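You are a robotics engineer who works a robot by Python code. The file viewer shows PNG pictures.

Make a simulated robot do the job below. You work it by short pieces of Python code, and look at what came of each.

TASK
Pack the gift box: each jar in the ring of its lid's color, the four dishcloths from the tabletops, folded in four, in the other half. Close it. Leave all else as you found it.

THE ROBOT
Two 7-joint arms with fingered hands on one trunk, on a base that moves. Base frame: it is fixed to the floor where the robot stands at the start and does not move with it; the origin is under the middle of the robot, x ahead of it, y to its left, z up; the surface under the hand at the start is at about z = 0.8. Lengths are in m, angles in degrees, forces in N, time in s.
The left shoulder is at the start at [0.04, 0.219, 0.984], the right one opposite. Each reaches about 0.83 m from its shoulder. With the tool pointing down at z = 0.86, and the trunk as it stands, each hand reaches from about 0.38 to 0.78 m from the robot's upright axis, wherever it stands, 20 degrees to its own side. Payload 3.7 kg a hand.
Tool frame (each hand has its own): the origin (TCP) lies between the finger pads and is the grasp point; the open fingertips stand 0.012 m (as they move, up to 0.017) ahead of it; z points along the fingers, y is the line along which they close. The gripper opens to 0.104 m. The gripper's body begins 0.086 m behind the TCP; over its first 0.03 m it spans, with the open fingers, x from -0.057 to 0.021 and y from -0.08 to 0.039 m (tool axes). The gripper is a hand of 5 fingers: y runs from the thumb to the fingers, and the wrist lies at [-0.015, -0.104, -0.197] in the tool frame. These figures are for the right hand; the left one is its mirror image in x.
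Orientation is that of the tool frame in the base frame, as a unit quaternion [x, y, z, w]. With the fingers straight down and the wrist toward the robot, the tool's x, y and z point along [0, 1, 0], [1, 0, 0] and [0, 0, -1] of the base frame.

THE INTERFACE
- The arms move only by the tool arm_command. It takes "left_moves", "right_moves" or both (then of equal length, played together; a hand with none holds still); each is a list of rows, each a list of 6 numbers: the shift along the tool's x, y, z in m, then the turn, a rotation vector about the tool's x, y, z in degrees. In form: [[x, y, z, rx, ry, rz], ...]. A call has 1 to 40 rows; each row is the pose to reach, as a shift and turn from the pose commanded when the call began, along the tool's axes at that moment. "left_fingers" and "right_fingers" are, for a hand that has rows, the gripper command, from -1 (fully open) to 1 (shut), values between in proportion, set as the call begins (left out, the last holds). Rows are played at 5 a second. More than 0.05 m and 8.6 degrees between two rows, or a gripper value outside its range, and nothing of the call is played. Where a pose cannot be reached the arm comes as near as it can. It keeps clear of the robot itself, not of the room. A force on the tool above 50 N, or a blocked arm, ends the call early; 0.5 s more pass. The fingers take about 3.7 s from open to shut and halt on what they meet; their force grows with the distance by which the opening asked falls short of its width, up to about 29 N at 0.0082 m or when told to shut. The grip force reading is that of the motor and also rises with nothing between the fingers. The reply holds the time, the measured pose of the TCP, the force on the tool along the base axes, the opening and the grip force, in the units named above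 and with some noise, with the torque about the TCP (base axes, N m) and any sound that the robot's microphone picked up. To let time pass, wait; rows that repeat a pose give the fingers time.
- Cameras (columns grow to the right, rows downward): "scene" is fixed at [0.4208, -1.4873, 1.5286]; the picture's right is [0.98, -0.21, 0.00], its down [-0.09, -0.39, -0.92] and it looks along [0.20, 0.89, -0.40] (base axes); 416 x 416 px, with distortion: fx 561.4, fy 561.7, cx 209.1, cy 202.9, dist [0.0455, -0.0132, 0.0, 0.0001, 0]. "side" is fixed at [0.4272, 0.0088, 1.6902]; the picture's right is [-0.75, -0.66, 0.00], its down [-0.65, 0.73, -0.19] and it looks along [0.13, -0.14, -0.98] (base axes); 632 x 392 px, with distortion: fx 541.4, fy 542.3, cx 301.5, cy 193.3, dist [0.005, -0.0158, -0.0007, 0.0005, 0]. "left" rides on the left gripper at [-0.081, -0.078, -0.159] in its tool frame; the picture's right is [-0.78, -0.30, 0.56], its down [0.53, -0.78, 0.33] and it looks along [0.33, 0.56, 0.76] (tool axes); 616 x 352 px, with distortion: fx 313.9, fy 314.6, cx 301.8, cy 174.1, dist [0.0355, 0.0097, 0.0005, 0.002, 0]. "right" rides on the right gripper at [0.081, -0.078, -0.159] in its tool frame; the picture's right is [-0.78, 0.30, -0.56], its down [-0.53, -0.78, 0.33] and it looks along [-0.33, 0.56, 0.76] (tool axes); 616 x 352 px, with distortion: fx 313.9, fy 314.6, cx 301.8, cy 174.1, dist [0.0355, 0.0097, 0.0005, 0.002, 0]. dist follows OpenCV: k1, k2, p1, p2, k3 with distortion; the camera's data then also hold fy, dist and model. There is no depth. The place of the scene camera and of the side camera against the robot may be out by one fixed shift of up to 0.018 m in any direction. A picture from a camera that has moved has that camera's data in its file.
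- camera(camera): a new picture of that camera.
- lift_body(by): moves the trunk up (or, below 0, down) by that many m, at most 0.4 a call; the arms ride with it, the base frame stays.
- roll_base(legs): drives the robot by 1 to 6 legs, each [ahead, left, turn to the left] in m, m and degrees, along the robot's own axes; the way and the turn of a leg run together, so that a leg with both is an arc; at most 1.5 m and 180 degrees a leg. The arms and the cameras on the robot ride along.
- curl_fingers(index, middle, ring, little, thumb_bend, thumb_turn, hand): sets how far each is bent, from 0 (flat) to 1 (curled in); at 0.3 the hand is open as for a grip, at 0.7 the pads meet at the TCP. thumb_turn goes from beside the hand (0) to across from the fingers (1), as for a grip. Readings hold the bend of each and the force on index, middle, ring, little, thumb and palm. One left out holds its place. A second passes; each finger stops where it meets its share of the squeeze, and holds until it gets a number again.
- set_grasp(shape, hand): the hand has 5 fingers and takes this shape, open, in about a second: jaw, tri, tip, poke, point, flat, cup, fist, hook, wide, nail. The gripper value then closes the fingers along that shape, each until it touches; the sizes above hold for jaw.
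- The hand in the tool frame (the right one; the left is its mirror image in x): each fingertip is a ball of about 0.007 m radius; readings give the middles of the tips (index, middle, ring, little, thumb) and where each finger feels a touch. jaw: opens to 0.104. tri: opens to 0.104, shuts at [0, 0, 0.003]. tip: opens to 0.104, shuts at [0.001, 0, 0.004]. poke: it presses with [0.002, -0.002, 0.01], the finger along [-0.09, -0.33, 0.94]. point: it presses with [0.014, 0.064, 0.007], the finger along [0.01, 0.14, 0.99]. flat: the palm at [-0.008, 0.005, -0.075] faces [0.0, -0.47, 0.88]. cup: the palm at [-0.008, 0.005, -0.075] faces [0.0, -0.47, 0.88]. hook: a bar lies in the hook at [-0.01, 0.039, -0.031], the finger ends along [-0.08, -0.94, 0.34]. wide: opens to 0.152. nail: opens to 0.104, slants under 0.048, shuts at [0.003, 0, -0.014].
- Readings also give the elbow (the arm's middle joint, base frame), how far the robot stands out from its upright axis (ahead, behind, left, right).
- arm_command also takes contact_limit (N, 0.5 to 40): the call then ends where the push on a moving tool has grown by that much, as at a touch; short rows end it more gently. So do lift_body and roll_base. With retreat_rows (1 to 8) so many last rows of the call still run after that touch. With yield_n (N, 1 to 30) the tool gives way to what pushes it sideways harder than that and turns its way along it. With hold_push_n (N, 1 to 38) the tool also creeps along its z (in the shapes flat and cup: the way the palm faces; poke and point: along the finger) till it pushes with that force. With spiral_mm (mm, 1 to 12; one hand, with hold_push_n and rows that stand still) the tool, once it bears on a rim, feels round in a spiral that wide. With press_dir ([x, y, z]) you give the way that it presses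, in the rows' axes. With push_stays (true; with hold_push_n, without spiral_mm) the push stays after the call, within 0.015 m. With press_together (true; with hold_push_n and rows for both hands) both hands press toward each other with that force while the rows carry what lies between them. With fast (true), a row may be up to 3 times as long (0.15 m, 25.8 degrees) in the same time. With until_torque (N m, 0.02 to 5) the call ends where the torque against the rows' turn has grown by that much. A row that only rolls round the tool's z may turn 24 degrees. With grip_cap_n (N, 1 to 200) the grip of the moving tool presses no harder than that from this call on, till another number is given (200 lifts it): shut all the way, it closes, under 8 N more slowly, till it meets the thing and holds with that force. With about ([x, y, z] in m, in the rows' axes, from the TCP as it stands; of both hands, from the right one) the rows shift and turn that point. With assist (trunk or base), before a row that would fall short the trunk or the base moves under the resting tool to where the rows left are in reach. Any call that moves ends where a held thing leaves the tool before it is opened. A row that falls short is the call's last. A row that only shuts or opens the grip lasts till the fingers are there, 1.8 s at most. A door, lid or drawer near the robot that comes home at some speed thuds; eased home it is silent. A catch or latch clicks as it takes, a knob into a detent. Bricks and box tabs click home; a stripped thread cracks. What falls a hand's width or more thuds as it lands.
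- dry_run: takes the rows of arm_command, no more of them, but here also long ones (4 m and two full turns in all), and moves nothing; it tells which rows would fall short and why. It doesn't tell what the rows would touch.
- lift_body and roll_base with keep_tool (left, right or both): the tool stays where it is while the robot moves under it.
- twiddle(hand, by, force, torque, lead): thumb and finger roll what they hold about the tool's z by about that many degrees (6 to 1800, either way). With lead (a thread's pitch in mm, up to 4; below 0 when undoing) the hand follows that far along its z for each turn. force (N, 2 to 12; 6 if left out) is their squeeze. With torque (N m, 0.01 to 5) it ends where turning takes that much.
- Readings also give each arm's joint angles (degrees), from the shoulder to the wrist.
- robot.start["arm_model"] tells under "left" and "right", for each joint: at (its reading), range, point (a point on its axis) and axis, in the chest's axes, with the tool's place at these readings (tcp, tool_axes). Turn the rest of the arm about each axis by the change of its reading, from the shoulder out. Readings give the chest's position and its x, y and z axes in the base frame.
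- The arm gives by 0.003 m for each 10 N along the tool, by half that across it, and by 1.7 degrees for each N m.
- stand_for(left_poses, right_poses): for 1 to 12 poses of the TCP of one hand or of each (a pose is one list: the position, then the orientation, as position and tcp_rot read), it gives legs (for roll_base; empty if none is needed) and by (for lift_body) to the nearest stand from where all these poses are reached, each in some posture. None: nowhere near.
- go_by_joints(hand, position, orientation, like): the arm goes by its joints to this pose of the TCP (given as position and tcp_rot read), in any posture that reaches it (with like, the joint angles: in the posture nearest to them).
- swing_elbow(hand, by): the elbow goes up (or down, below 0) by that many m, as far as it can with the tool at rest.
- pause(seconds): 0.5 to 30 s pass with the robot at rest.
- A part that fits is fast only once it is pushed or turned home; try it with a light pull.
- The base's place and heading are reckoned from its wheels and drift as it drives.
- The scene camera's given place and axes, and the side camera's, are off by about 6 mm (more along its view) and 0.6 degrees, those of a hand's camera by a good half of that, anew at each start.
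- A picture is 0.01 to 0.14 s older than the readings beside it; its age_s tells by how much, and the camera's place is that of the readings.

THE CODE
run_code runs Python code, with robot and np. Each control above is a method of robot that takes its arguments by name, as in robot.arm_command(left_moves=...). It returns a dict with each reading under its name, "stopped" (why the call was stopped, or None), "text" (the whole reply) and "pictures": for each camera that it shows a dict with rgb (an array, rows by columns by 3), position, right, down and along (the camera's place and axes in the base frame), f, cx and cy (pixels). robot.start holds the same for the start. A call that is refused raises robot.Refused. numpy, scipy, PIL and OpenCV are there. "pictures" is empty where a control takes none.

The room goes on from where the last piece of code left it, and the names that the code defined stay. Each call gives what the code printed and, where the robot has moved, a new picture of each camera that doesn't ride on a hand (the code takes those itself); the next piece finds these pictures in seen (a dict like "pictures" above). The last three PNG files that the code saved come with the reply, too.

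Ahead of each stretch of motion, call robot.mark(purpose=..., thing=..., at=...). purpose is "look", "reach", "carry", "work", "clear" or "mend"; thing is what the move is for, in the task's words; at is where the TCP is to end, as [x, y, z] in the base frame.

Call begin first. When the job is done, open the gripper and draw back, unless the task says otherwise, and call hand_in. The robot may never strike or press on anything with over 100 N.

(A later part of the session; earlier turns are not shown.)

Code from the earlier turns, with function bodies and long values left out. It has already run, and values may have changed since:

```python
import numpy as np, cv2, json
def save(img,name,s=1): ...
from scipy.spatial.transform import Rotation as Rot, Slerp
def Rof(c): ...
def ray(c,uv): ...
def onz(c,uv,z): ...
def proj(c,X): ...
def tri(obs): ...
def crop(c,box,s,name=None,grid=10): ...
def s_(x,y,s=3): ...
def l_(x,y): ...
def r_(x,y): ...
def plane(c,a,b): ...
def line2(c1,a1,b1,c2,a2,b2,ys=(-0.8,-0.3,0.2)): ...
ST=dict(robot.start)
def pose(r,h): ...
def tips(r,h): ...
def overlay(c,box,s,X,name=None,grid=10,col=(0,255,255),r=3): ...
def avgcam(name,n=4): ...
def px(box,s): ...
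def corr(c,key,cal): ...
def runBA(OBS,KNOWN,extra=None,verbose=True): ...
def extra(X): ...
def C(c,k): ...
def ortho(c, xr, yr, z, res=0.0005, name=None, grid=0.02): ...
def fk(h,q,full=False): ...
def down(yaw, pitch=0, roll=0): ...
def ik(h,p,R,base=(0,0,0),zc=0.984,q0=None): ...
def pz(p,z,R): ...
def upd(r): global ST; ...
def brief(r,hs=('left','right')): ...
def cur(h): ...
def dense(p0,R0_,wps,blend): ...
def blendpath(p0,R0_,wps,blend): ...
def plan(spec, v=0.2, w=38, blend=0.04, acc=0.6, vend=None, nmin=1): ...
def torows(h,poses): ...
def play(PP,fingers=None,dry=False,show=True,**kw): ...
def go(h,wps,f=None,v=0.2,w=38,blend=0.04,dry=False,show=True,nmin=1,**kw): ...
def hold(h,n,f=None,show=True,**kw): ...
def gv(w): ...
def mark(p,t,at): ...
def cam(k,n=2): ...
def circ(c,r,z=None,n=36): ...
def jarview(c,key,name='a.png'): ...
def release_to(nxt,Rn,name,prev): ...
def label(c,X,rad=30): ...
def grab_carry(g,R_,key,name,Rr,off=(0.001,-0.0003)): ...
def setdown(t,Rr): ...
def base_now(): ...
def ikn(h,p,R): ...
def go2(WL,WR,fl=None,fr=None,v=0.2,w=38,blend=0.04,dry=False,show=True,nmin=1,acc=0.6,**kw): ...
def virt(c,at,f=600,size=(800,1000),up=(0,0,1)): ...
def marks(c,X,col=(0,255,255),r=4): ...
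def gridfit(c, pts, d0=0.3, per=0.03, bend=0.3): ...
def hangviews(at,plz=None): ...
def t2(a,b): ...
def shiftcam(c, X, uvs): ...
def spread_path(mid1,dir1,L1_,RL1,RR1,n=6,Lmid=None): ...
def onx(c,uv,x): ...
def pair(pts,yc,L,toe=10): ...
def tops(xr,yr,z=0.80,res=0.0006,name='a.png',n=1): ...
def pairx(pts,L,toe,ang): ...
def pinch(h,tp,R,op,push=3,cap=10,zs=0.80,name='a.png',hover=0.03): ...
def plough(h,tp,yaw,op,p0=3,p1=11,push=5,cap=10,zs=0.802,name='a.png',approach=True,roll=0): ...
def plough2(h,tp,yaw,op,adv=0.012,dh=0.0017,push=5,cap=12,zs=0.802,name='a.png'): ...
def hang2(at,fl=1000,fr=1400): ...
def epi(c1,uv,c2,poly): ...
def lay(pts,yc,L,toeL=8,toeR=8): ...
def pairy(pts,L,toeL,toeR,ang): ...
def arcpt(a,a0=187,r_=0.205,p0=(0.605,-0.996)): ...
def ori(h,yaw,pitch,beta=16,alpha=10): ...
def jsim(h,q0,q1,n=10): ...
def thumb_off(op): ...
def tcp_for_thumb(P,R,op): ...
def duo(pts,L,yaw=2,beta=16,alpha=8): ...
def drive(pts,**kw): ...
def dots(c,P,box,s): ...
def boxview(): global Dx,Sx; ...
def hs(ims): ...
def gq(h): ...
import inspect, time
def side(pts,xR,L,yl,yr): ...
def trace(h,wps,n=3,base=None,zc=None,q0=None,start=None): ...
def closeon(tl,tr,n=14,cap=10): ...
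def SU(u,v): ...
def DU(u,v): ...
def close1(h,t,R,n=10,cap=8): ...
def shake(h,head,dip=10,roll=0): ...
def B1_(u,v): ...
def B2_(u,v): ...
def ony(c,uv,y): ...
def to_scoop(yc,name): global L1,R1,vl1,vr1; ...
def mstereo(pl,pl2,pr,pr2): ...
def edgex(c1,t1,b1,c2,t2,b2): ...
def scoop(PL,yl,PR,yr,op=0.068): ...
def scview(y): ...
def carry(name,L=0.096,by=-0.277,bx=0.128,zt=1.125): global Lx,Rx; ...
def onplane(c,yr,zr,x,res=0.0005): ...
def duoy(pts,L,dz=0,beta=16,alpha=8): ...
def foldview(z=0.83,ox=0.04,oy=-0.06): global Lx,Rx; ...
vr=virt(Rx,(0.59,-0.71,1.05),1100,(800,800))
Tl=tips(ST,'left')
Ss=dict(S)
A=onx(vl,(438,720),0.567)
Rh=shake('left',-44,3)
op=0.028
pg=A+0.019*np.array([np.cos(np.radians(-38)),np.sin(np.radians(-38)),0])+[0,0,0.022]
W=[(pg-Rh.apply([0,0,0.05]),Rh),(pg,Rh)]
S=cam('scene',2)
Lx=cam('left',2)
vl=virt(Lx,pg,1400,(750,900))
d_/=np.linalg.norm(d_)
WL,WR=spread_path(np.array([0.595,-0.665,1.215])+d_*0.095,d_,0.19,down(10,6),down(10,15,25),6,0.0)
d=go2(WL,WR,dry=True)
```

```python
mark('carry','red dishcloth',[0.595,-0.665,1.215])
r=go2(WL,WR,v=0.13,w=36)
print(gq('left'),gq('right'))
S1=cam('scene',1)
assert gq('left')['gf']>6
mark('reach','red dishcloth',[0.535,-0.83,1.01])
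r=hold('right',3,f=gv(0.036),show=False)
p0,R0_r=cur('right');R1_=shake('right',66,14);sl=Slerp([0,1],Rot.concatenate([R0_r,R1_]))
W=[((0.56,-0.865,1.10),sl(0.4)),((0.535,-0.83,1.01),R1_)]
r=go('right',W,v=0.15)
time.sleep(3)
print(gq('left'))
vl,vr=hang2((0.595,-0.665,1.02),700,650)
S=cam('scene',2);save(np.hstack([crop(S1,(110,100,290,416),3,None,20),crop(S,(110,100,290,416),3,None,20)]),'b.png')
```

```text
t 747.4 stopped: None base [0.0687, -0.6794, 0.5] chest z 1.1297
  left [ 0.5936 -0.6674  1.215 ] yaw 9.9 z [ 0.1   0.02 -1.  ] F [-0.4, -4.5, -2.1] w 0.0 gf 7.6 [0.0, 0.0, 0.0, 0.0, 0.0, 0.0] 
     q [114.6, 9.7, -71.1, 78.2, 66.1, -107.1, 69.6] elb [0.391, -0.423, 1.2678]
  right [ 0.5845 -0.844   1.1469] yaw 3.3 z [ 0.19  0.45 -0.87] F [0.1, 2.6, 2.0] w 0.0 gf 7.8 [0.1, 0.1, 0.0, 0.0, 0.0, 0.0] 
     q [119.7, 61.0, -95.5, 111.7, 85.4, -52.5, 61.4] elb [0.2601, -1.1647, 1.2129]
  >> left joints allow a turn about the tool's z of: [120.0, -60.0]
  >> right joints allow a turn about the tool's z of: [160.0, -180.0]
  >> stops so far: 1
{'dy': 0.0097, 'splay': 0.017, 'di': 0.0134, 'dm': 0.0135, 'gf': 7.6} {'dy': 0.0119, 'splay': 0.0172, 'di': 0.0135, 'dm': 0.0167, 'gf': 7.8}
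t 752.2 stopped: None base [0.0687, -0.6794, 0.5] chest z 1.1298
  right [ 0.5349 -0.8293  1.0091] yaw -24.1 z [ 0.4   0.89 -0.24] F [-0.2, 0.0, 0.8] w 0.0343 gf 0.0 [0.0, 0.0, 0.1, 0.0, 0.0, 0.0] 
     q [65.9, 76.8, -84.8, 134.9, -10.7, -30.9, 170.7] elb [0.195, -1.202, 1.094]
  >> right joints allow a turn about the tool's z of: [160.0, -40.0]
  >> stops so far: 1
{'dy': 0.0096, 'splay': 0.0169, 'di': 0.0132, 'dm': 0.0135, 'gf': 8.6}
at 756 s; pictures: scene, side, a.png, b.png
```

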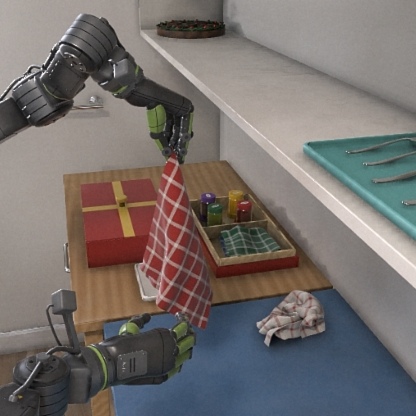

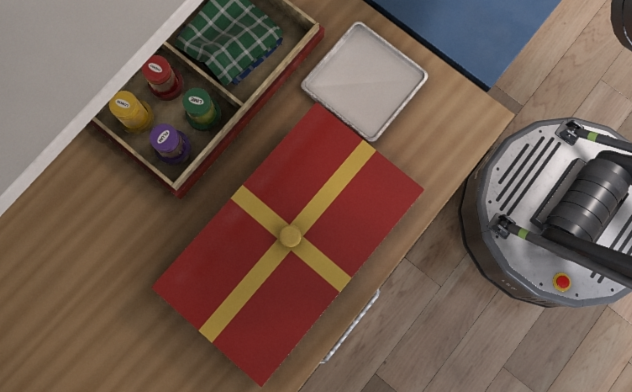

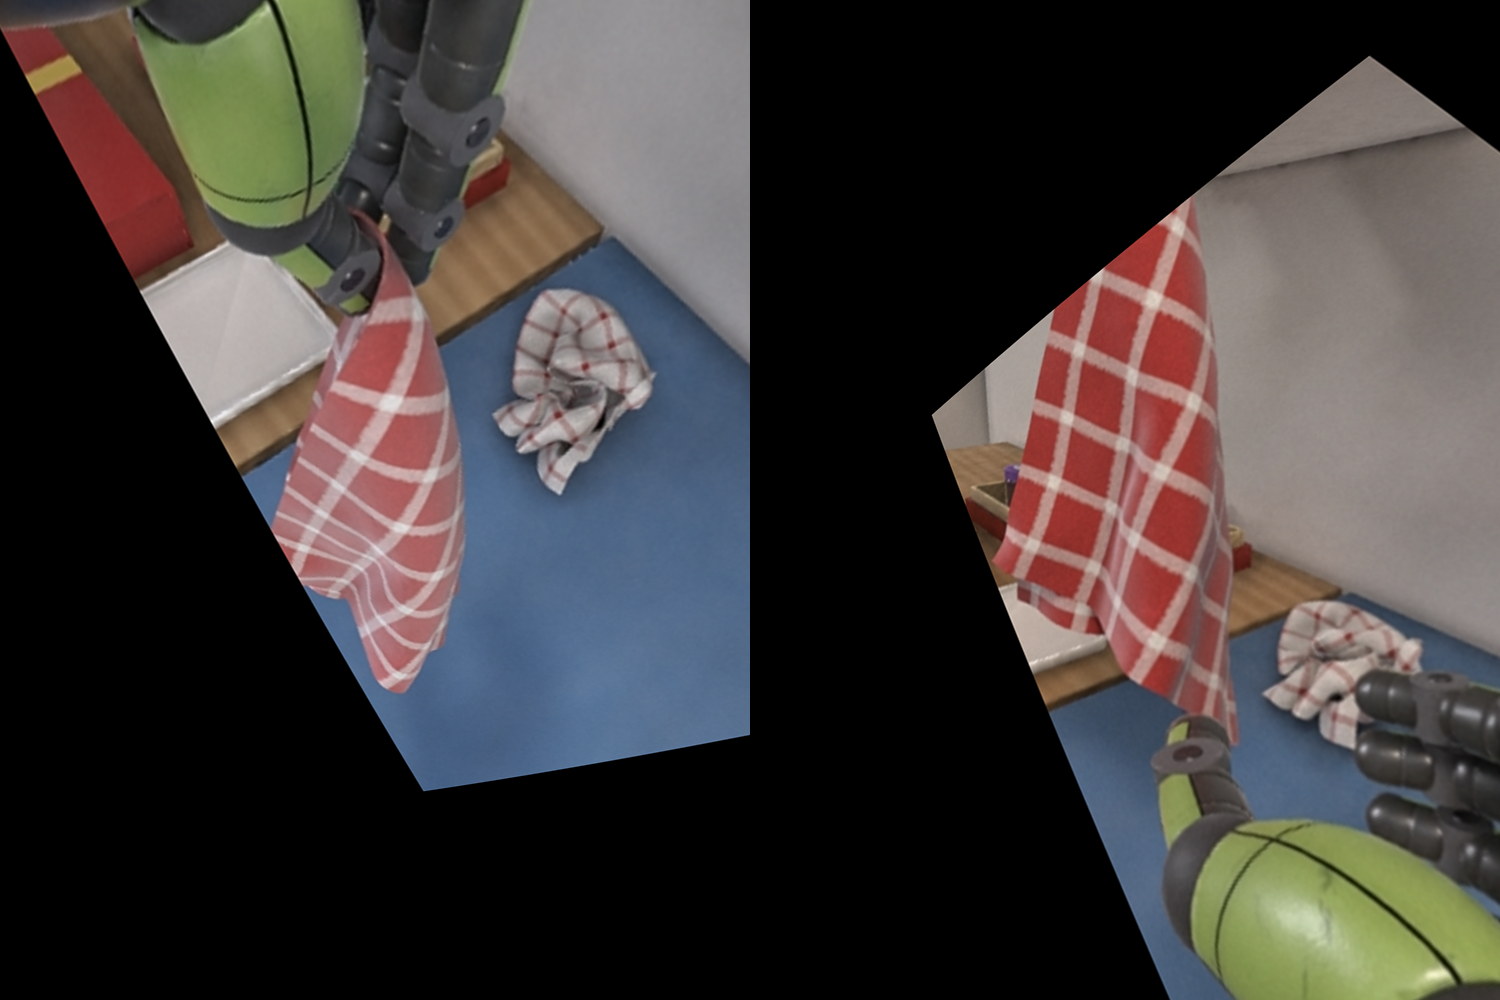

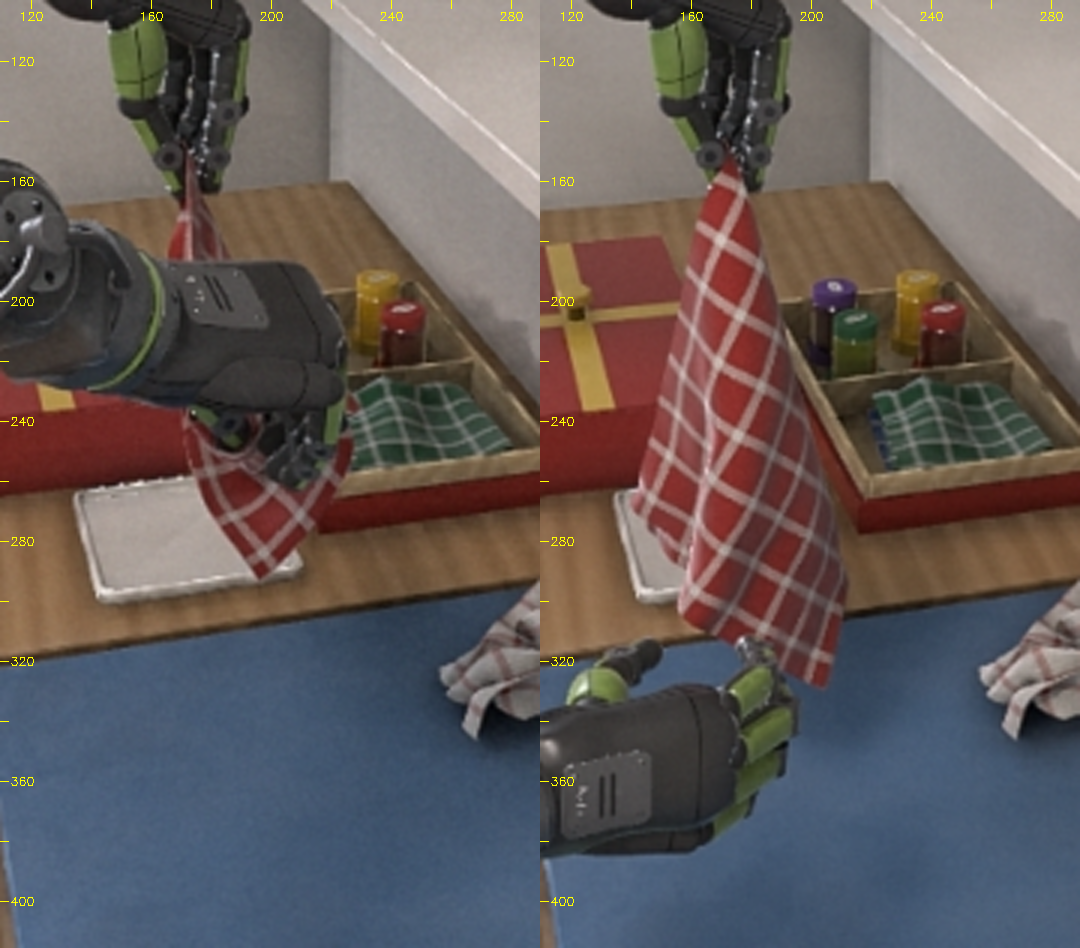

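```python
S=cam('scene',5);Lx=cam('left',3);Rx=cam('right',3)
vr=virt(Rx,(0.545,-0.67,1.03),1900,(700,900))
save(np.hstack([crop(S,(125,220,200,332),8,None,10),vr['rgb'][:896]]),'a.png')
vl=virt(Lx,(0.56,-0.68,1.03),1300,(800,800));save(vl['rgb'],'b.png')
T=tips(ST,'right');Tl=tips(ST,'left')
Ss=dict(S);Ss['position']=S['position']+np.array([0.030,-0.028,-0.008]);print(proj(Ss,T).round(1),proj(Ss,Tl).round(1))
```

```text
[[172.1 323.2]
 [171.  334. ]
 [170.4 344.8]
 [169.6 359.1]
 [137.9 323.1]] [[176.2 158.6]
 [170.  155.8]
 [167.2 150.4]
 [163.6 140.4]
 [168.1 158.9]]
at 756 s; pictures: a.png, b.png
```

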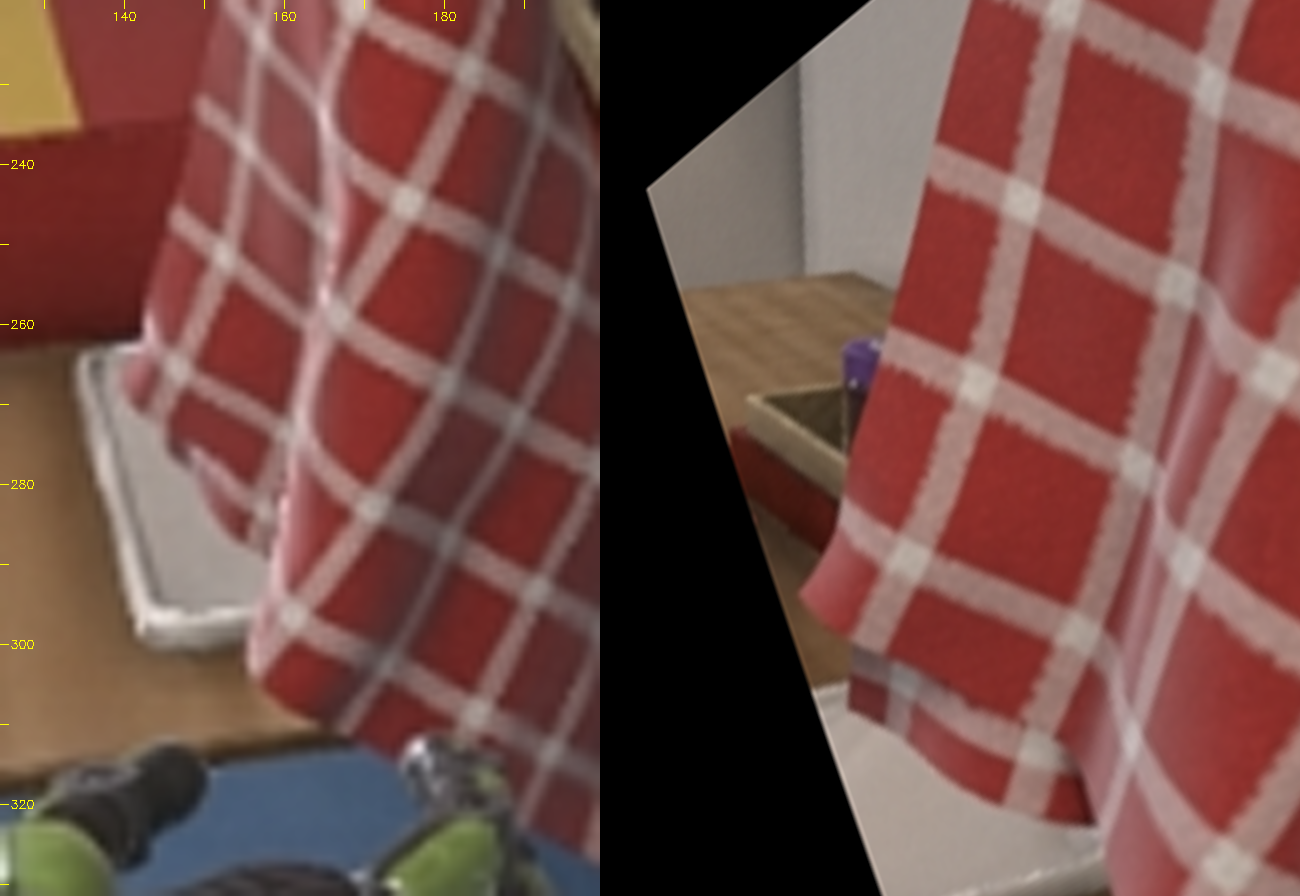

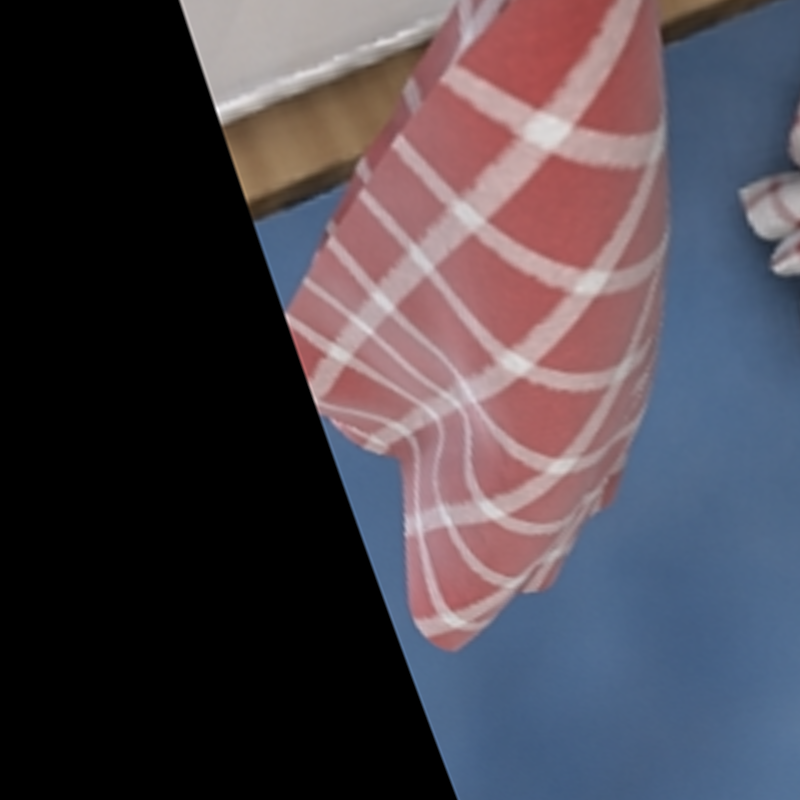

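```python
Ss=shiftcam(S,np.array([T[4],T[0],Tl[0]]),[(146,316.5),(180.5,316.5),(180,159.5)])
print(proj(Ss,np.array([T[4],T[0],Tl[0]])).round(1))
def A1(u,v): return (125+u/8-.5,220+v/8-.5)
P={'B':((118,385),(799,597)),'x9':((178,372),(908,563)),'x8':((225,260),(977,385)),'x7':((245,148),(1022,205)),'e9':((146,330),(843,515)),'e8':((172,212),(888,343)),'2_9':((283,430),(1080,637)),'D':((168,448),(848,708)),'Dx':((190,452),(905,680)),'Dx2':((262,512),(1037,752)),'c':((292,615),(1226,868))}
for k,(u1,u2) in P.items():
    X,e=tri([(Ss,A1(*u1)),(vr,(u2[0]-600,u2[1]))]);print(k,X.round(4),e[0],np.linalg.norm(X-cur('left')[0]).round(3), proj(vl,X).round(0))
for k,u1,u2 in [('x8',(338,356),(977,385)),('x7',(365,325),(1022,205)),('x9',(318,400),(908,563)),('2_9',(385,432),(1080,637)),('2_8',(432,405),(1138,468)),('c',(458,621),(1226,868))]:
    X,e=tri([(vl,u1),(vr,(u2[0]-600,u2[1]))]);print('LR',k,X.round(4),e[0])
```

```text
shift [ 0.0182 -0.0246 -0.0142]
[[145.9 319.9]
 [180.2 320. ]
 [183.7 155. ]]
B [ 0.5185 -0.6684  1.0106] 0.0012 0.218 [[248. 446.]]
x9 [ 0.5303 -0.6821  1.0195] 0.0018 0.207 [[305. 464.]]
x8 [ 0.5414 -0.6833  1.046 ] 0.0016 0.178 [[339. 425.]]
x7 [ 0.5467 -0.6863  1.0733] 0.0019 0.151 [[360. 396.]]
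e9 [ 0.5252 -0.6702  1.0239] 0.0015 0.203 [[268. 430.]]
e8 [ 0.5326 -0.6701  1.051 ] 0.0023 0.176 [[284. 389.]]
2_9 [ 0.55   -0.6995  1.0113] 0.003 0.211 [[399. 495.]]
D [ 0.5292 -0.6618  0.9877] 0.0026 0.237 [[280. 430.]]
Dx [ 0.5321 -0.6781  0.9976] 0.0013 0.227 [[310. 467.]]
Dx2 [ 0.5447 -0.6974  0.9916] 0.002 0.231 [[379. 511.]]
c [ 0.5438 -0.747   0.9979] 0.0021 0.238 [[454. 667.]]
LR x8 [ 0.5509 -0.6651  1.0388] 0.0015
LR x7 [ 0.5567 -0.6699  1.0681] 0.0009
LR x9 [ 0.5412 -0.6641  1.0094] 0.0007
LR 2_9 [ 0.5588 -0.6809  0.9995] 0.0037
LR 2_8 [ 0.5686 -0.6853  1.0279] 0.0015
LR c [ 0.552  -0.7359  0.9875] 0.0008
at 756 s; pictures: none, as the robot has not moved
```

```python
for psi in (60,75,90,100):
  for pt,rl in ((6,0),(25,0),(10,-25),(25,-25),(10,25)):
    out=[]
    for p in ((0.60,-0.665,1.20),(0.61,-0.58,1.17),(0.61,-0.50,1.16)):
        q,e,el=ik('left',p,down(psi,pt,rl),base_now(),1.13,[131,0,-105,57,90,-111,98]);out.append((e,q[[1,3,5,6]].astype(int).tolist()))
    print(psi,pt,rl,out)
for hd in (15,25,35,45):
  for dip in (10,-15):
    print(hd,dip,[ik('right',p,shake('right',hd,dip),base_now(),1.13,ST['right_joint angles'])[:2] for p in ((0.50,-0.70,1.0),(0.56,-0.60,0.98))])
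```

```text
60 6 0 [(0.0, [-12, 47, -112, 102]), (0.0, [6, 67, -111, 107]), (0.0, [19, 78, -108, 106])]
60 25 0 [(0.0, [-18, 53, -112, 106]), (0.0, [0, 74, -112, 113]), (0.0, [13, 87, -110, 114])]
60 10 -25 [(0.0, [2, 78, -105, 135]), (0.0, [17, 93, -102, 136]), (0.0, [30, 101, -100, 132])]
60 25 -25 [(0.0, [-6, 76, -112, 138]), (0.0, [9, 92, -110, 142]), (0.0, [23, 103, -108, 140])]
60 10 25 [(35.2, [-20, 38, -112, 79]), (0.3, [-18, 36, -112, 73]), (0.0, [0, 56, -112, 80])]
75 6 0 [(9.2, [-20, 36, -112, 106]), (0.0, [-3, 55, -112, 113]), (0.0, [12, 68, -112, 114])]
75 25 0 [(26.2, [-20, 50, -112, 112]), (0.0, [-13, 57, -112, 114]), (0.0, [3, 73, -112, 118])]
75 10 -25 [(0.0, [-7, 65, -112, 141]), (0.0, [9, 82, -110, 144]), (0.0, [22, 93, -108, 142])]
75 25 -25 [(0.0, [-19, 58, -112, 138]), (0.0, [-2, 78, -112, 146]), (0.0, [12, 91, -112, 147])]
75 10 25 [(59.0, [-20, 39, -112, 89]), (30.1, [-15, 41, -112, 86]), (12.7, [-6, 47, -112, 84])]
90 6 0 [(31.1, [-20, 38, -112, 118]), (4.8, [-13, 43, -112, 115]), (0.0, [2, 56, -112, 118])]
90 25 0 [(55.8, [-20, 49, -112, 120]), (22.4, [-17, 51, -112, 118]), (6.2, [-8, 59, -112, 119])]
90 10 -25 [(0.1, [-20, 48, -112, 141]), (0.0, [-1, 70, -112, 150]), (0.0, [13, 82, -112, 151])]
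90 25 -25 [(30.8, [-20, 56, -112, 144]), (0.0, [-16, 61, -112, 146]), (0.0, [0, 76, -112, 151])]
90 10 25 [(80.9, [-20, 40, -112, 101]), (57.3, [-12, 45, -112, 99]), (41.6, [-3, 50, -112, 96])]
100 6 0 [(44.9, [-20, 39, -112, 126]), (21.1, [-12, 45, -112, 124]), (5.9, [-3, 51, -112, 122])]
100 25 0 [(74.4, [-20, 49, -112, 126]), (44.9, [-16, 53, -112, 125]), (29.1, [-6, 59, -112, 125])]
100 10 -25 [(18.8, [-20, 48, -112, 148]), (0.0, [-9, 59, -112, 151]), (0.0, [6, 74, -112, 154])]
100 25 -25 [(51.7, [-20, 55, -112, 149]), (16.0, [-19, 57, -112, 148]), (0.8, [-8, 65, -112, 150])]
100 10 25 [(95.1, [-18, 41, -112, 112]), (73.1, [-10, 47, -112, 109]), (58.7, [-1, 51, -112, 105])]
15 10 [(array([  29.,    2.,  -69.,  124.,  -62., -112.,  137.]), 0.0), (array([  42.,   -9.,  -74.,   96.,  -49., -112.,  154.]), 0.0)]
15 -15 [(array([  36.,   10.,  -84.,  114.,  -71., -112.,  168.]), 0.0), (array([ 18., -15., -58.,  87., -90., -81., 169.]), 8.7)]
25 10 [(array([  37.,   12.,  -74.,  131.,  -48., -112.,  144.]), 0.0), (array([  53.,   -1.,  -84.,  104.,  -32., -112.,  162.]), 0.0)]
25 -15 [(array([ 27.,  16., -76., 120., -72., -94., 169.]), 0.0), (array([ 12., -12., -53.,  95., -90., -65., 169.]), 5.8)]
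35 10 [(array([  52.,   23.,  -86.,  136.,  -31., -111.,  159.]), 0.0), (array([  56.,    7.,  -86.,  111.,  -27., -104.,  164.]), 0.0)]
35 -15 [(array([ 16.,  19., -64., 125., -72., -73., 169.]), 0.0), (array([  5., -12., -45., 100., -90., -46., 169.]), 2.1)]
45 10 [(array([ 54.,  32., -86., 140., -26., -97., 162.]), 0.0), (array([ 57.,  14., -86., 116., -23., -92., 165.]), 0.0)]
45 -15 [(array([  8.,  22., -54., 128., -67., -55., 169.]), 0.0), (array([ 10.,  -2., -48., 104., -77., -43., 169.]), 0.0)]
at 756 s; pictures: none, as the robot has not moved
```

```python
print(cur('left')[0], cur('right')[0], gq('left'))
WL=[((0.608,-0.575,1.18),down(85,8,-12))]
Rh=shake('right',50,12)
WR=[((0.505,-0.685,1.0),Rh)]
trace('left',WL,6);trace('right',WR,4)
d=go2(WL,WR,dry=True);assert 'every row' in d['text']
mark('reach','red dishcloth',[0.505,-0.685,1.0])
r=go2(WL,WR,v=0.1,w=32)
time.sleep(3)
print(gq('left'))
S=cam('scene',4);Lx=cam('left',3);Rx=cam('right',3)
vr=virt(Rx,(0.57,-0.60,1.02),1300,(700,900))
save(np.hstack([crop(S,(115,150,235,300),6,None,10),vr['rgb']]),'a.png')
vl=virt(Lx,(0.59,-0.59,1.0),1000,(800,800));save(vl['rgb'],'b.png')
T=tips(ST,'right');Tl=tips(ST,'left');print(proj(S,T).round(1),proj(S,Tl).round(1))
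```

```text
[ 0.595 -0.665  1.215] [ 0.535 -0.83   1.01 ] {'dy': 0.0096, 'splay': 0.0169, 'di': 0.0132, 'dm': 0.0135, 'gf': 8.6}
left [ 0.608 -0.575  1.18 ] [ 134.   -2. -122.   61.  102. -112.  131.] 0 [ 0.34 -0.49  1.34]
right [ 0.505 -0.685  1.   ] [-10. -20. -26. 139. -18. -54.  73.] 1.7 [ 0.08 -0.78  0.84]
12 every row is in reach
left fingertips at the last pose, as now bent (base frame): [[0.615, -0.571, 1.177], [0.598, -0.574, 1.173], [0.58, -0.573, 1.174], [0.564, -0.572, 1.183], [0.609, -0.583, 1.175]]
right fingertips at the last pose, as now bent (base frame): [[0.528, -0.697, 1.004], [0.525, -0.7, 0.988], [0.521, -0.705, 0.973], [0.513, -0.718, 0.96], [0.486, -0.666, 0.998]]
t 759.6 stopped: None base [0.0687, -0.6794, 0.5] chest z 1.1303
  left [ 0.6078 -0.575   1.1795] yaw 86.7 z [ 0.21  0.12 -0.97] F [0.4, -3.9, -2.7] w 0.0 gf 7.9 [0.0, 0.1, 0.0, 0.0, 0.0, 0.1] 
     q [132.4, -0.9, -118.5, 61.4, 99.0, -114.1, 131.6] elb [0.348, -0.4809, 1.3379]
  right [ 0.5047 -0.6859  0.999 ] yaw -40.0 z [ 0.63  0.75 -0.21] F [-0.3, -0.1, 0.8] w 0.0343 gf 0.0 [0.0, 0.0, 0.1, 0.0, 0.0, 0.1] 
     q [42.7, 31.1, -72.8, 139.2, -23.6, -86.8, 150.1] elb [0.3051, -1.0451, 0.9278]
  >> left joints allow a turn about the tool's z of: [220.0, -20.0]
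  >> right joints allow a turn about the tool's z of: [70.0, -240.0]
  >> stops so far: 1
{'dy': 0.0089, 'splay': 0.0169, 'di': 0.0125, 'dm': 0.0132, 'gf': 7.9}
[[160.1 293.8]
 [158.8 303.1]
 [157.2 312.4]
 [153.9 324.6]
 [133.5 289.3]] [[195.2 165.6]
 [186.3 169.1]
 [176.7 169.1]
 [166.8 164.7]
 [193.  168.9]]
at 763 s; pictures: scene, side, a.png, b.png
```

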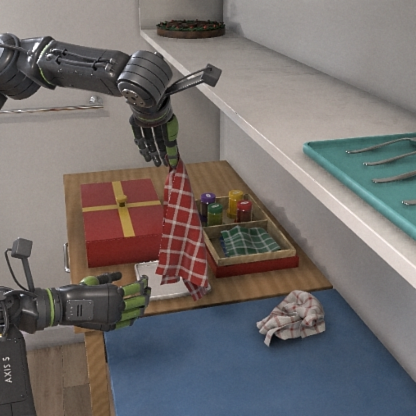

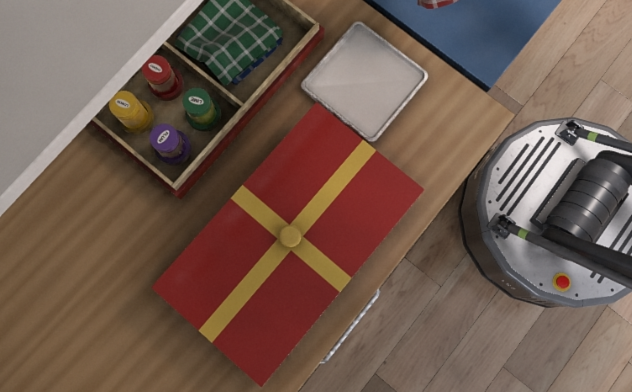

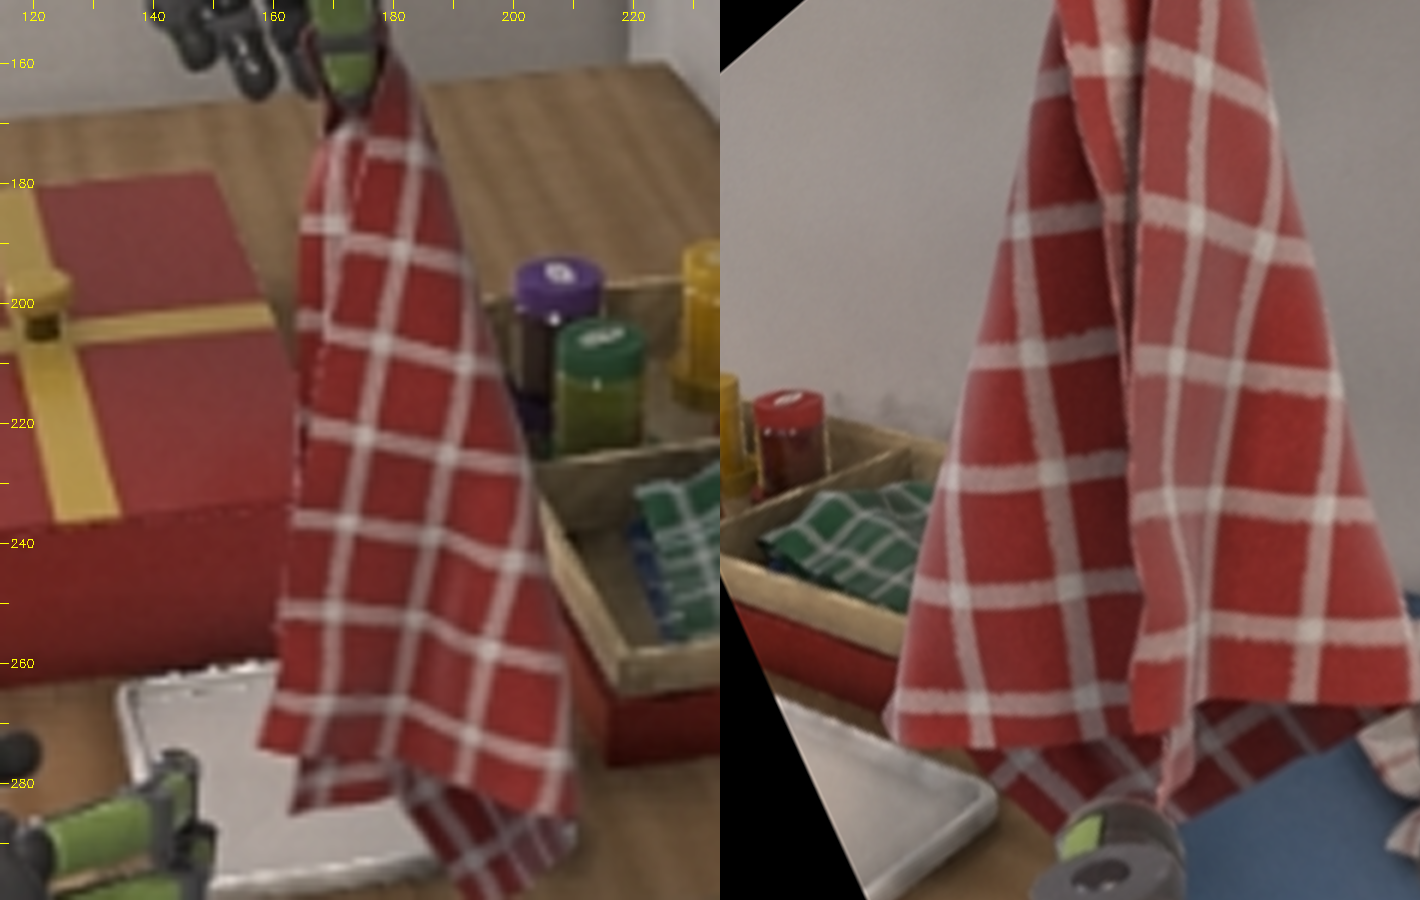

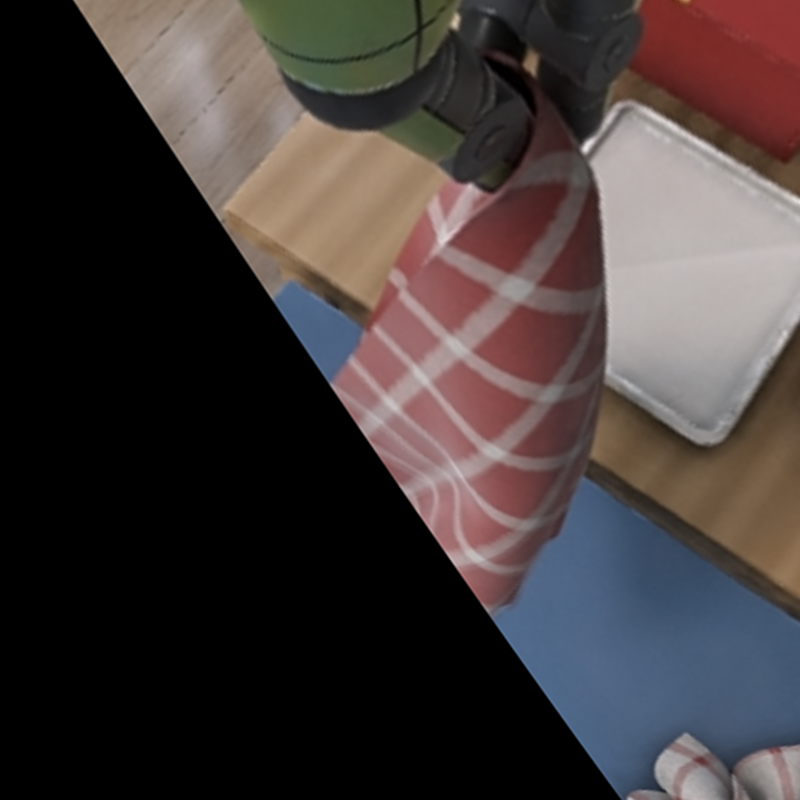

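```python
save(np.hstack([crop(S,(105,245,195,305),9,None,10),virt(Rx,(0.555,-0.612,0.985),3000,(690,540))['rgb']]),'a.png')
Ss=shiftcam(S,np.array([T[4],T[0],Tl[4],Tl[2],Tl[3]]),[(117.3,275.5),(144,279),(173,163.5),(157.7,162.5),(147.7,157.5)])
print(proj(Ss,np.array([T[4],T[0],Tl[4],Tl[2],Tl[3]])).round(1))
P={'B':((157.7,274),(1136,731)),'D':((163,284.7),(1160,806)),'e9':((160,266.5),(1133,652)),'x9':((169,266.5),(1198,630)),'e8':((161,250.5),(1133,510)),'x8':((170.5,251),(1170,500)),'2_9':((181.5,266),(1203,628)),'3_9':((193,272),(1312,630)),'Dx':((168.5,278.5),(1180,748)),'De':((164.5,279),(1165,765))}
for k,(u1,u2) in P.items():
    X,e=tri([(Ss,u1),(vr,(u2[0]-720,u2[1]))]);print(k,X.round(4),e[0],np.linalg.norm(X-cur('left')[0]).round(3))
print(vr['position'])
```

```text
shift [ 0.0263 -0.0212 -0.0105]
[[116.5 279.4]
 [142.5 283.6]
 [175.9 160.4]
 [159.9 160.6]
 [149.9 156.2]]
B [ 0.5617 -0.6212  0.9681] 0.0033 0.222
D [ 0.5703 -0.6227  0.9452] 0.003 0.243
e9 [ 0.5674 -0.6169  0.9817] 0.0025 0.207
x9 [ 0.583  -0.6236  0.9828] 0.0031 0.205
e8 [ 0.5711 -0.6137  1.0123] 0.003 0.176
x8 [ 0.5887 -0.6125  1.0084] 0.003 0.177
2_9 [ 0.6079 -0.6113  0.9712] 0.005 0.212
3_9 [ 0.6256 -0.6318  0.9684] 0.0045 0.22
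Dx [ 0.5811 -0.6211  0.9548] 0.0041 0.231
De [ 0.5734 -0.6216  0.9549] 0.0043 0.232
[ 0.3578 -0.7422  1.1101]
at 763 s; pictures: a.png
```

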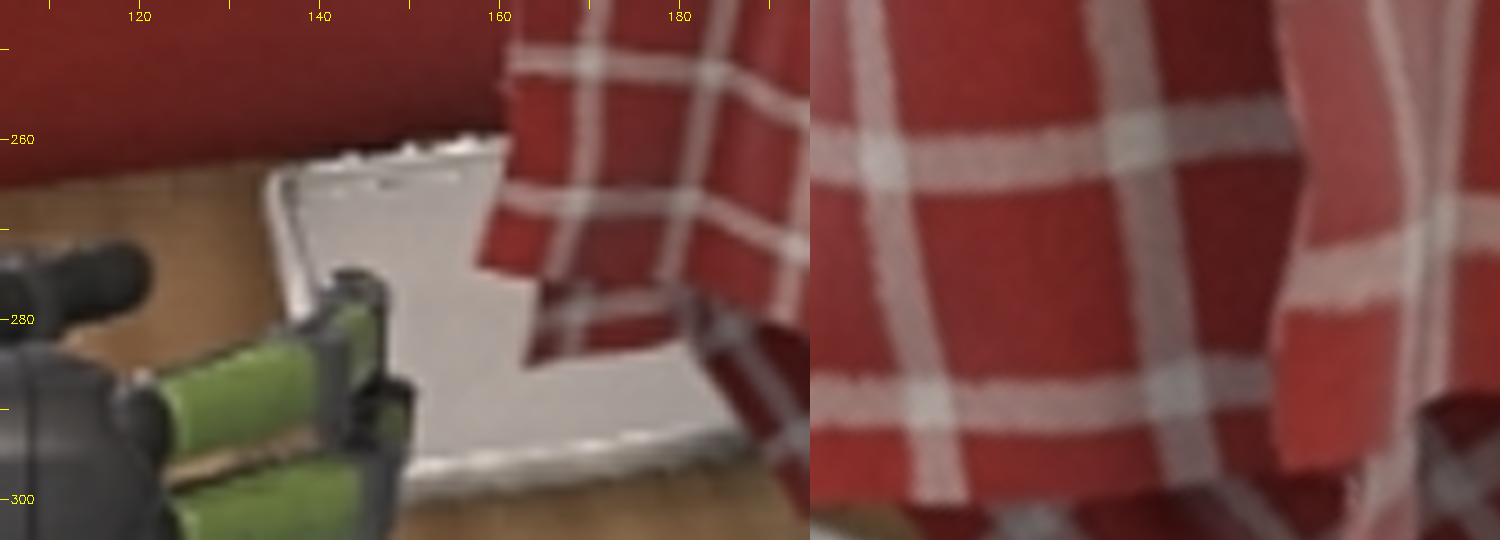

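```python
WL=[((0.608,-0.575,1.18),down(98,8,-42))]
trace('left',WL,6)
d=go('left',WL,dry=True);assert 'every row' in d['text']
mark('work','red dishcloth',[0.608,-0.575,1.18])
r=go('left',WL,v=0.1,w=32)
time.sleep(3)
print(gq('left'))
def look2(at,box=(115,150,235,300)):
    global S,Lx,Rx,vr,vl,T,Tl
    S=cam('scene',4);Lx=cam('left',2);Rx=cam('right',3)
    vr=virt(Rx,at,1300,(700,900))
    save(np.hstack([crop(S,box,6,None,10),vr['rgb']]),'a.png')
    vl=virt(Lx,at,1000,(800,800));save(vl['rgb'],'b.png')
    T=tips(ST,'right');Tl=tips(ST,'left')
look2((0.57,-0.60,1.02))
```

```text
left [ 0.608 -0.575  1.18 ] [ 145.   -8. -136.   78.  107.  -98.  169.] 0 [ 0.3  -0.52  1.38]
7 every row is in reach
left fingertips at the last pose, as now bent (base frame): [[0.614, -0.569, 1.18], [0.602, -0.576, 1.169], [0.587, -0.578, 1.161], [0.569, -0.581, 1.16], [0.611, -0.582, 1.177]]
t 765.0 stopped: None base [0.0687, -0.6794, 0.5] chest z 1.1304
  left [ 0.608  -0.575   1.1791] yaw 103.5 z [ 0.63  0.23 -0.74] F [1.0, -2.9, -2.8] w 0.0 gf 7.8 [0.0, 0.0, 0.0, 0.0, 0.1, 0.0] 
     q [136.2, -0.9, -121.5, 78.2, 94.1, -109.9, 171.4] elb [0.334, -0.481, 1.3528]
  >> left joints allow a turn about the tool's z of: [150.0, 0.0]
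  >> stops so far: 1
{'dy': 0.0094, 'splay': 0.0173, 'di': 0.0125, 'dm': 0.014, 'gf': 7.8}
at 768 s; pictures: scene, side, a.png, b.png
```

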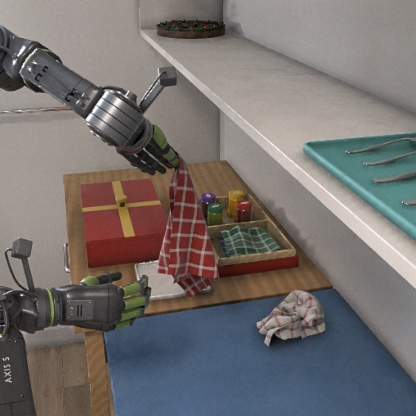

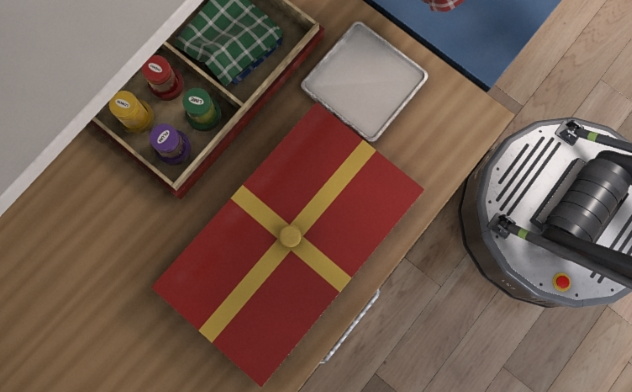

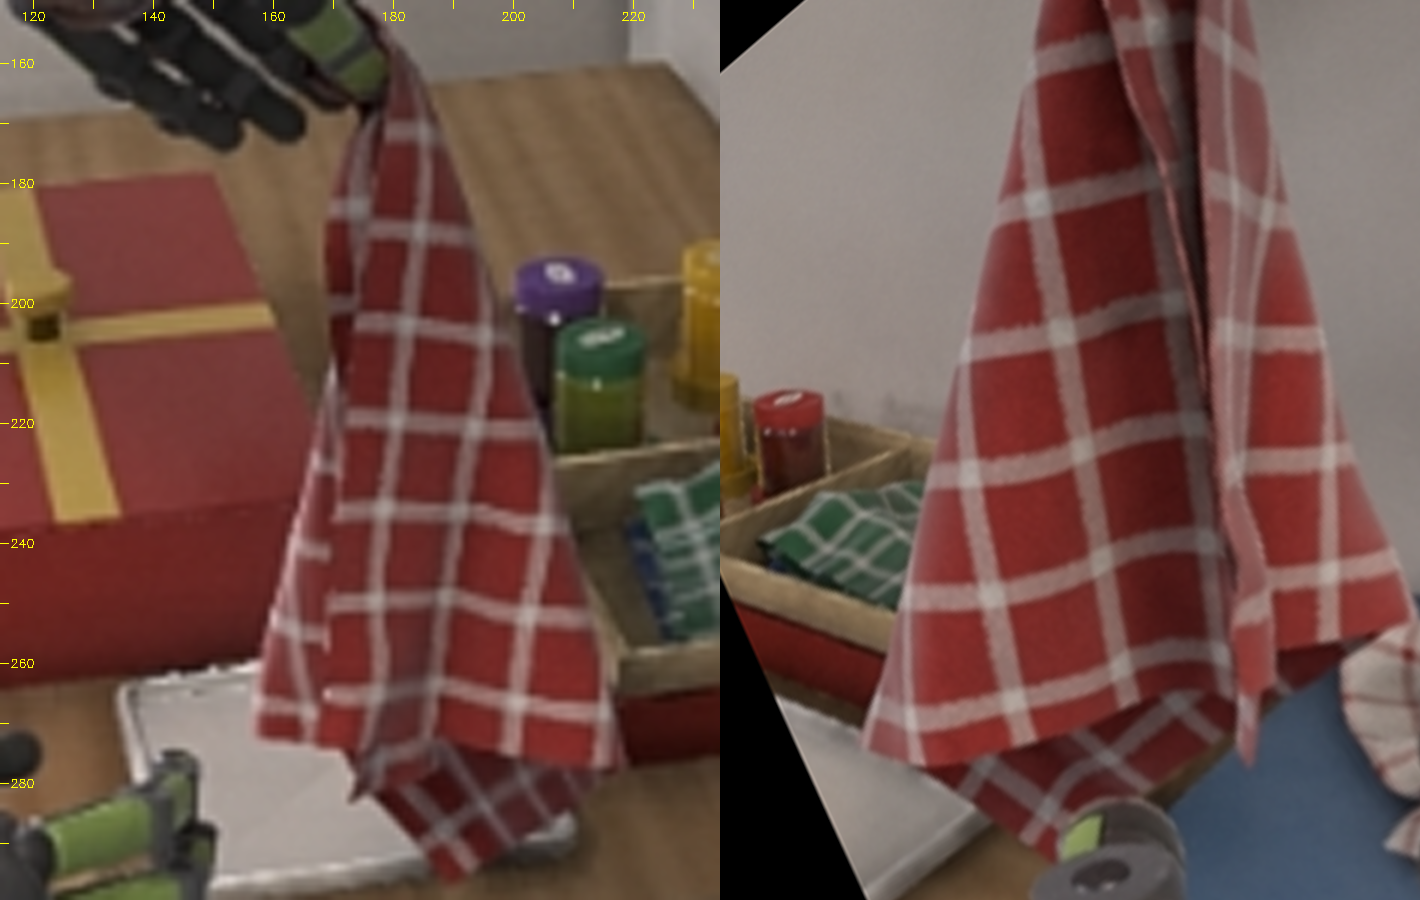

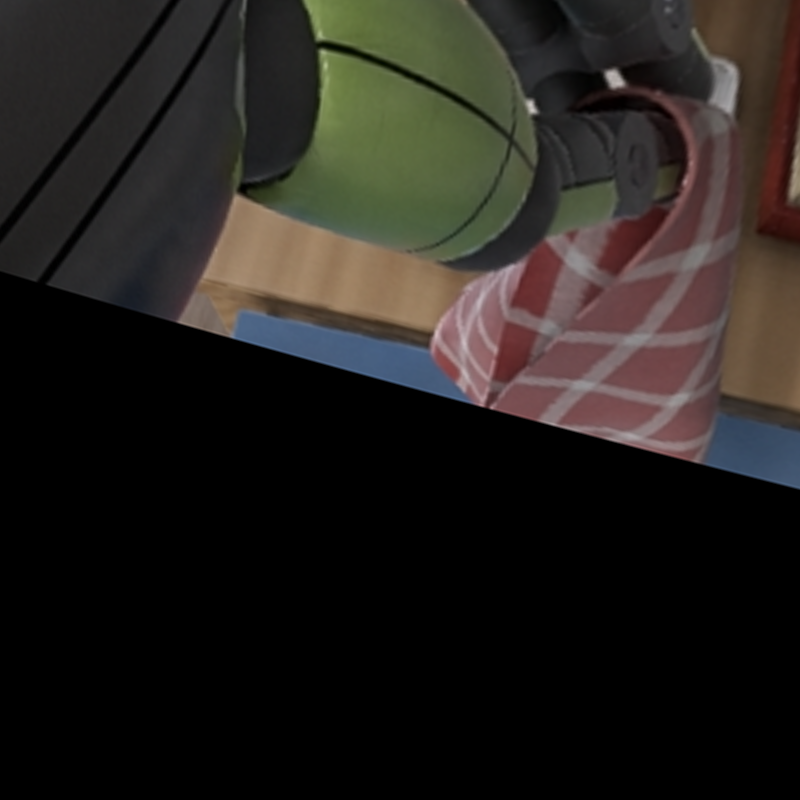

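```python
vz=virt(Rx,(0.585,-0.625,0.98),3500,(690,720))
save(np.hstack([crop(S,(150,235,200,295),12,None,10),vz['rgb']]),'a.png')
Ss=dict(S);Ss['position']=S['position']+np.array([0.0245,-0.034,-0.010]);print(proj(Ss,T).round(1),proj(Ss,Tl).round(1))
P={'B':((167.6,274),(1243,692)),'D':((172.7,283.5),(1250,768)),'e9':((168.3,265.5),(1238,618))}
for k,(u1,u2) in P.items():
    X,e=tri([(Ss,u1),(vr,(u2[0]-720,u2[1]))]);print(k,X.round(4),e[0],np.linalg.norm(X-cur('left')[0]).round(3))
```

```text
[[143.  279.7]
 [141.7 288.8]
 [140.2 297.9]
 [136.8 309.7]
 [117.3 275.6]] [[177.7 153.2]
 [171.9 161. ]
 [164.3 165.9]
 [153.9 167.6]
 [177.7 157.5]]
B [ 0.5783 -0.6381  0.9717] 0.0005 0.22
D [ 0.5872 -0.6364  0.9483] 0.0011 0.241
e9 [ 0.5806 -0.6349  0.9873] 0.0007 0.204
at 768 s; pictures: a.png
```

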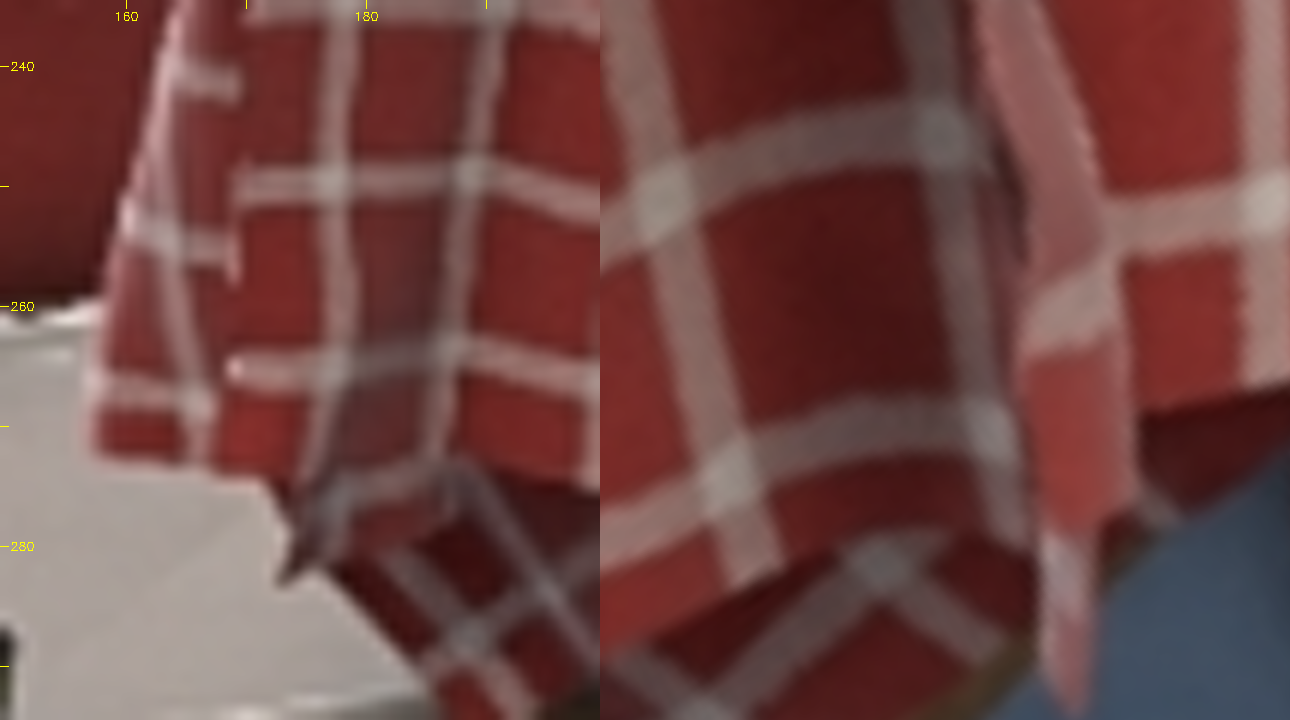

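```python
Rh=shake('right',34,6);pg=np.array([0.582,-0.640,0.979]);op=0.026
W=[(pg-Rh.apply([0,0,0.05]),Rh),(pg-Rh.apply([0,0,0.004]),Rh)]
trace('right',W,3);d=go('right',W,dry=True);assert 'every row' in d['text']
mark('reach','red dishcloth',pg.round(3).tolist())
r=go('right',W,f=gv(op),v=0.07,blend=0.02)
def look3(at,box=(135,240,205,300)):
    global S,Rx,vz,T
    time.sleep(1)
    S=cam('scene',4);Rx=cam('right',3);vz=virt(Rx,at,1800,(660,720))
    save(np.hstack([crop(S,box,12,None,10),vz['rgb']]),'a.png');T=tips(ST,'right')
    print(T.round(4),proj(Ss,T).round(1),proj(vz,T).round(0))
look3(pg)
```

```text
right [ 0.541 -0.668  0.984] [ 41.  17. -76. 123. -40. -97. 156.] 0 [ 0.31 -0.97  0.9 ]
right [ 0.579 -0.642  0.979] [ 43.  13. -74. 113. -38. -92. 159.] 0 [ 0.33 -0.95  0.91]
6 every row is in reach
right fingertips at the last pose, as now bent (base frame): [[0.597, -0.66, 0.984], [0.595, -0.661, 0.968], [0.591, -0.665, 0.952], [0.581, -0.674, 0.937], [0.566, -0.618, 0.978]]
t 769.5 stopped: None base [0.0687, -0.6794, 0.5] chest z 1.131
  right [ 0.5793 -0.6424  0.9782] yaw -55.9 z [ 0.82  0.56 -0.1 ] F [-0.8, 0.5, 1.4] w 0.0267 gf 0.0 [0.0, 0.0, 0.1, 0.1, 0.0, 0.0] 
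     q [36.7, 10.7, -68.3, 113.5, -42.4, -87.2, 152.9] elb [0.304, -0.938, 0.8831]
  >> right joints allow a turn about the tool's z of: [70.0, -360.0]
  >> stops so far: 1
[[ 0.5944 -0.6557  0.9846]
 [ 0.5926 -0.657   0.9669]
 [ 0.5882 -0.6611  0.9515]
 [ 0.5784 -0.67    0.9373]
 [ 0.5696 -0.6229  0.9775]] [[177.7 272. ]
 [177.1 280.9]
 [175.3 289.7]
 [170.9 299.7]
 [161.5 267.9]] [[484. 272.]
 [488. 416.]
 [515. 551.]
 [582. 705.]
 [151. 419.]]
at 770 s; pictures: scene, side, a.png
```

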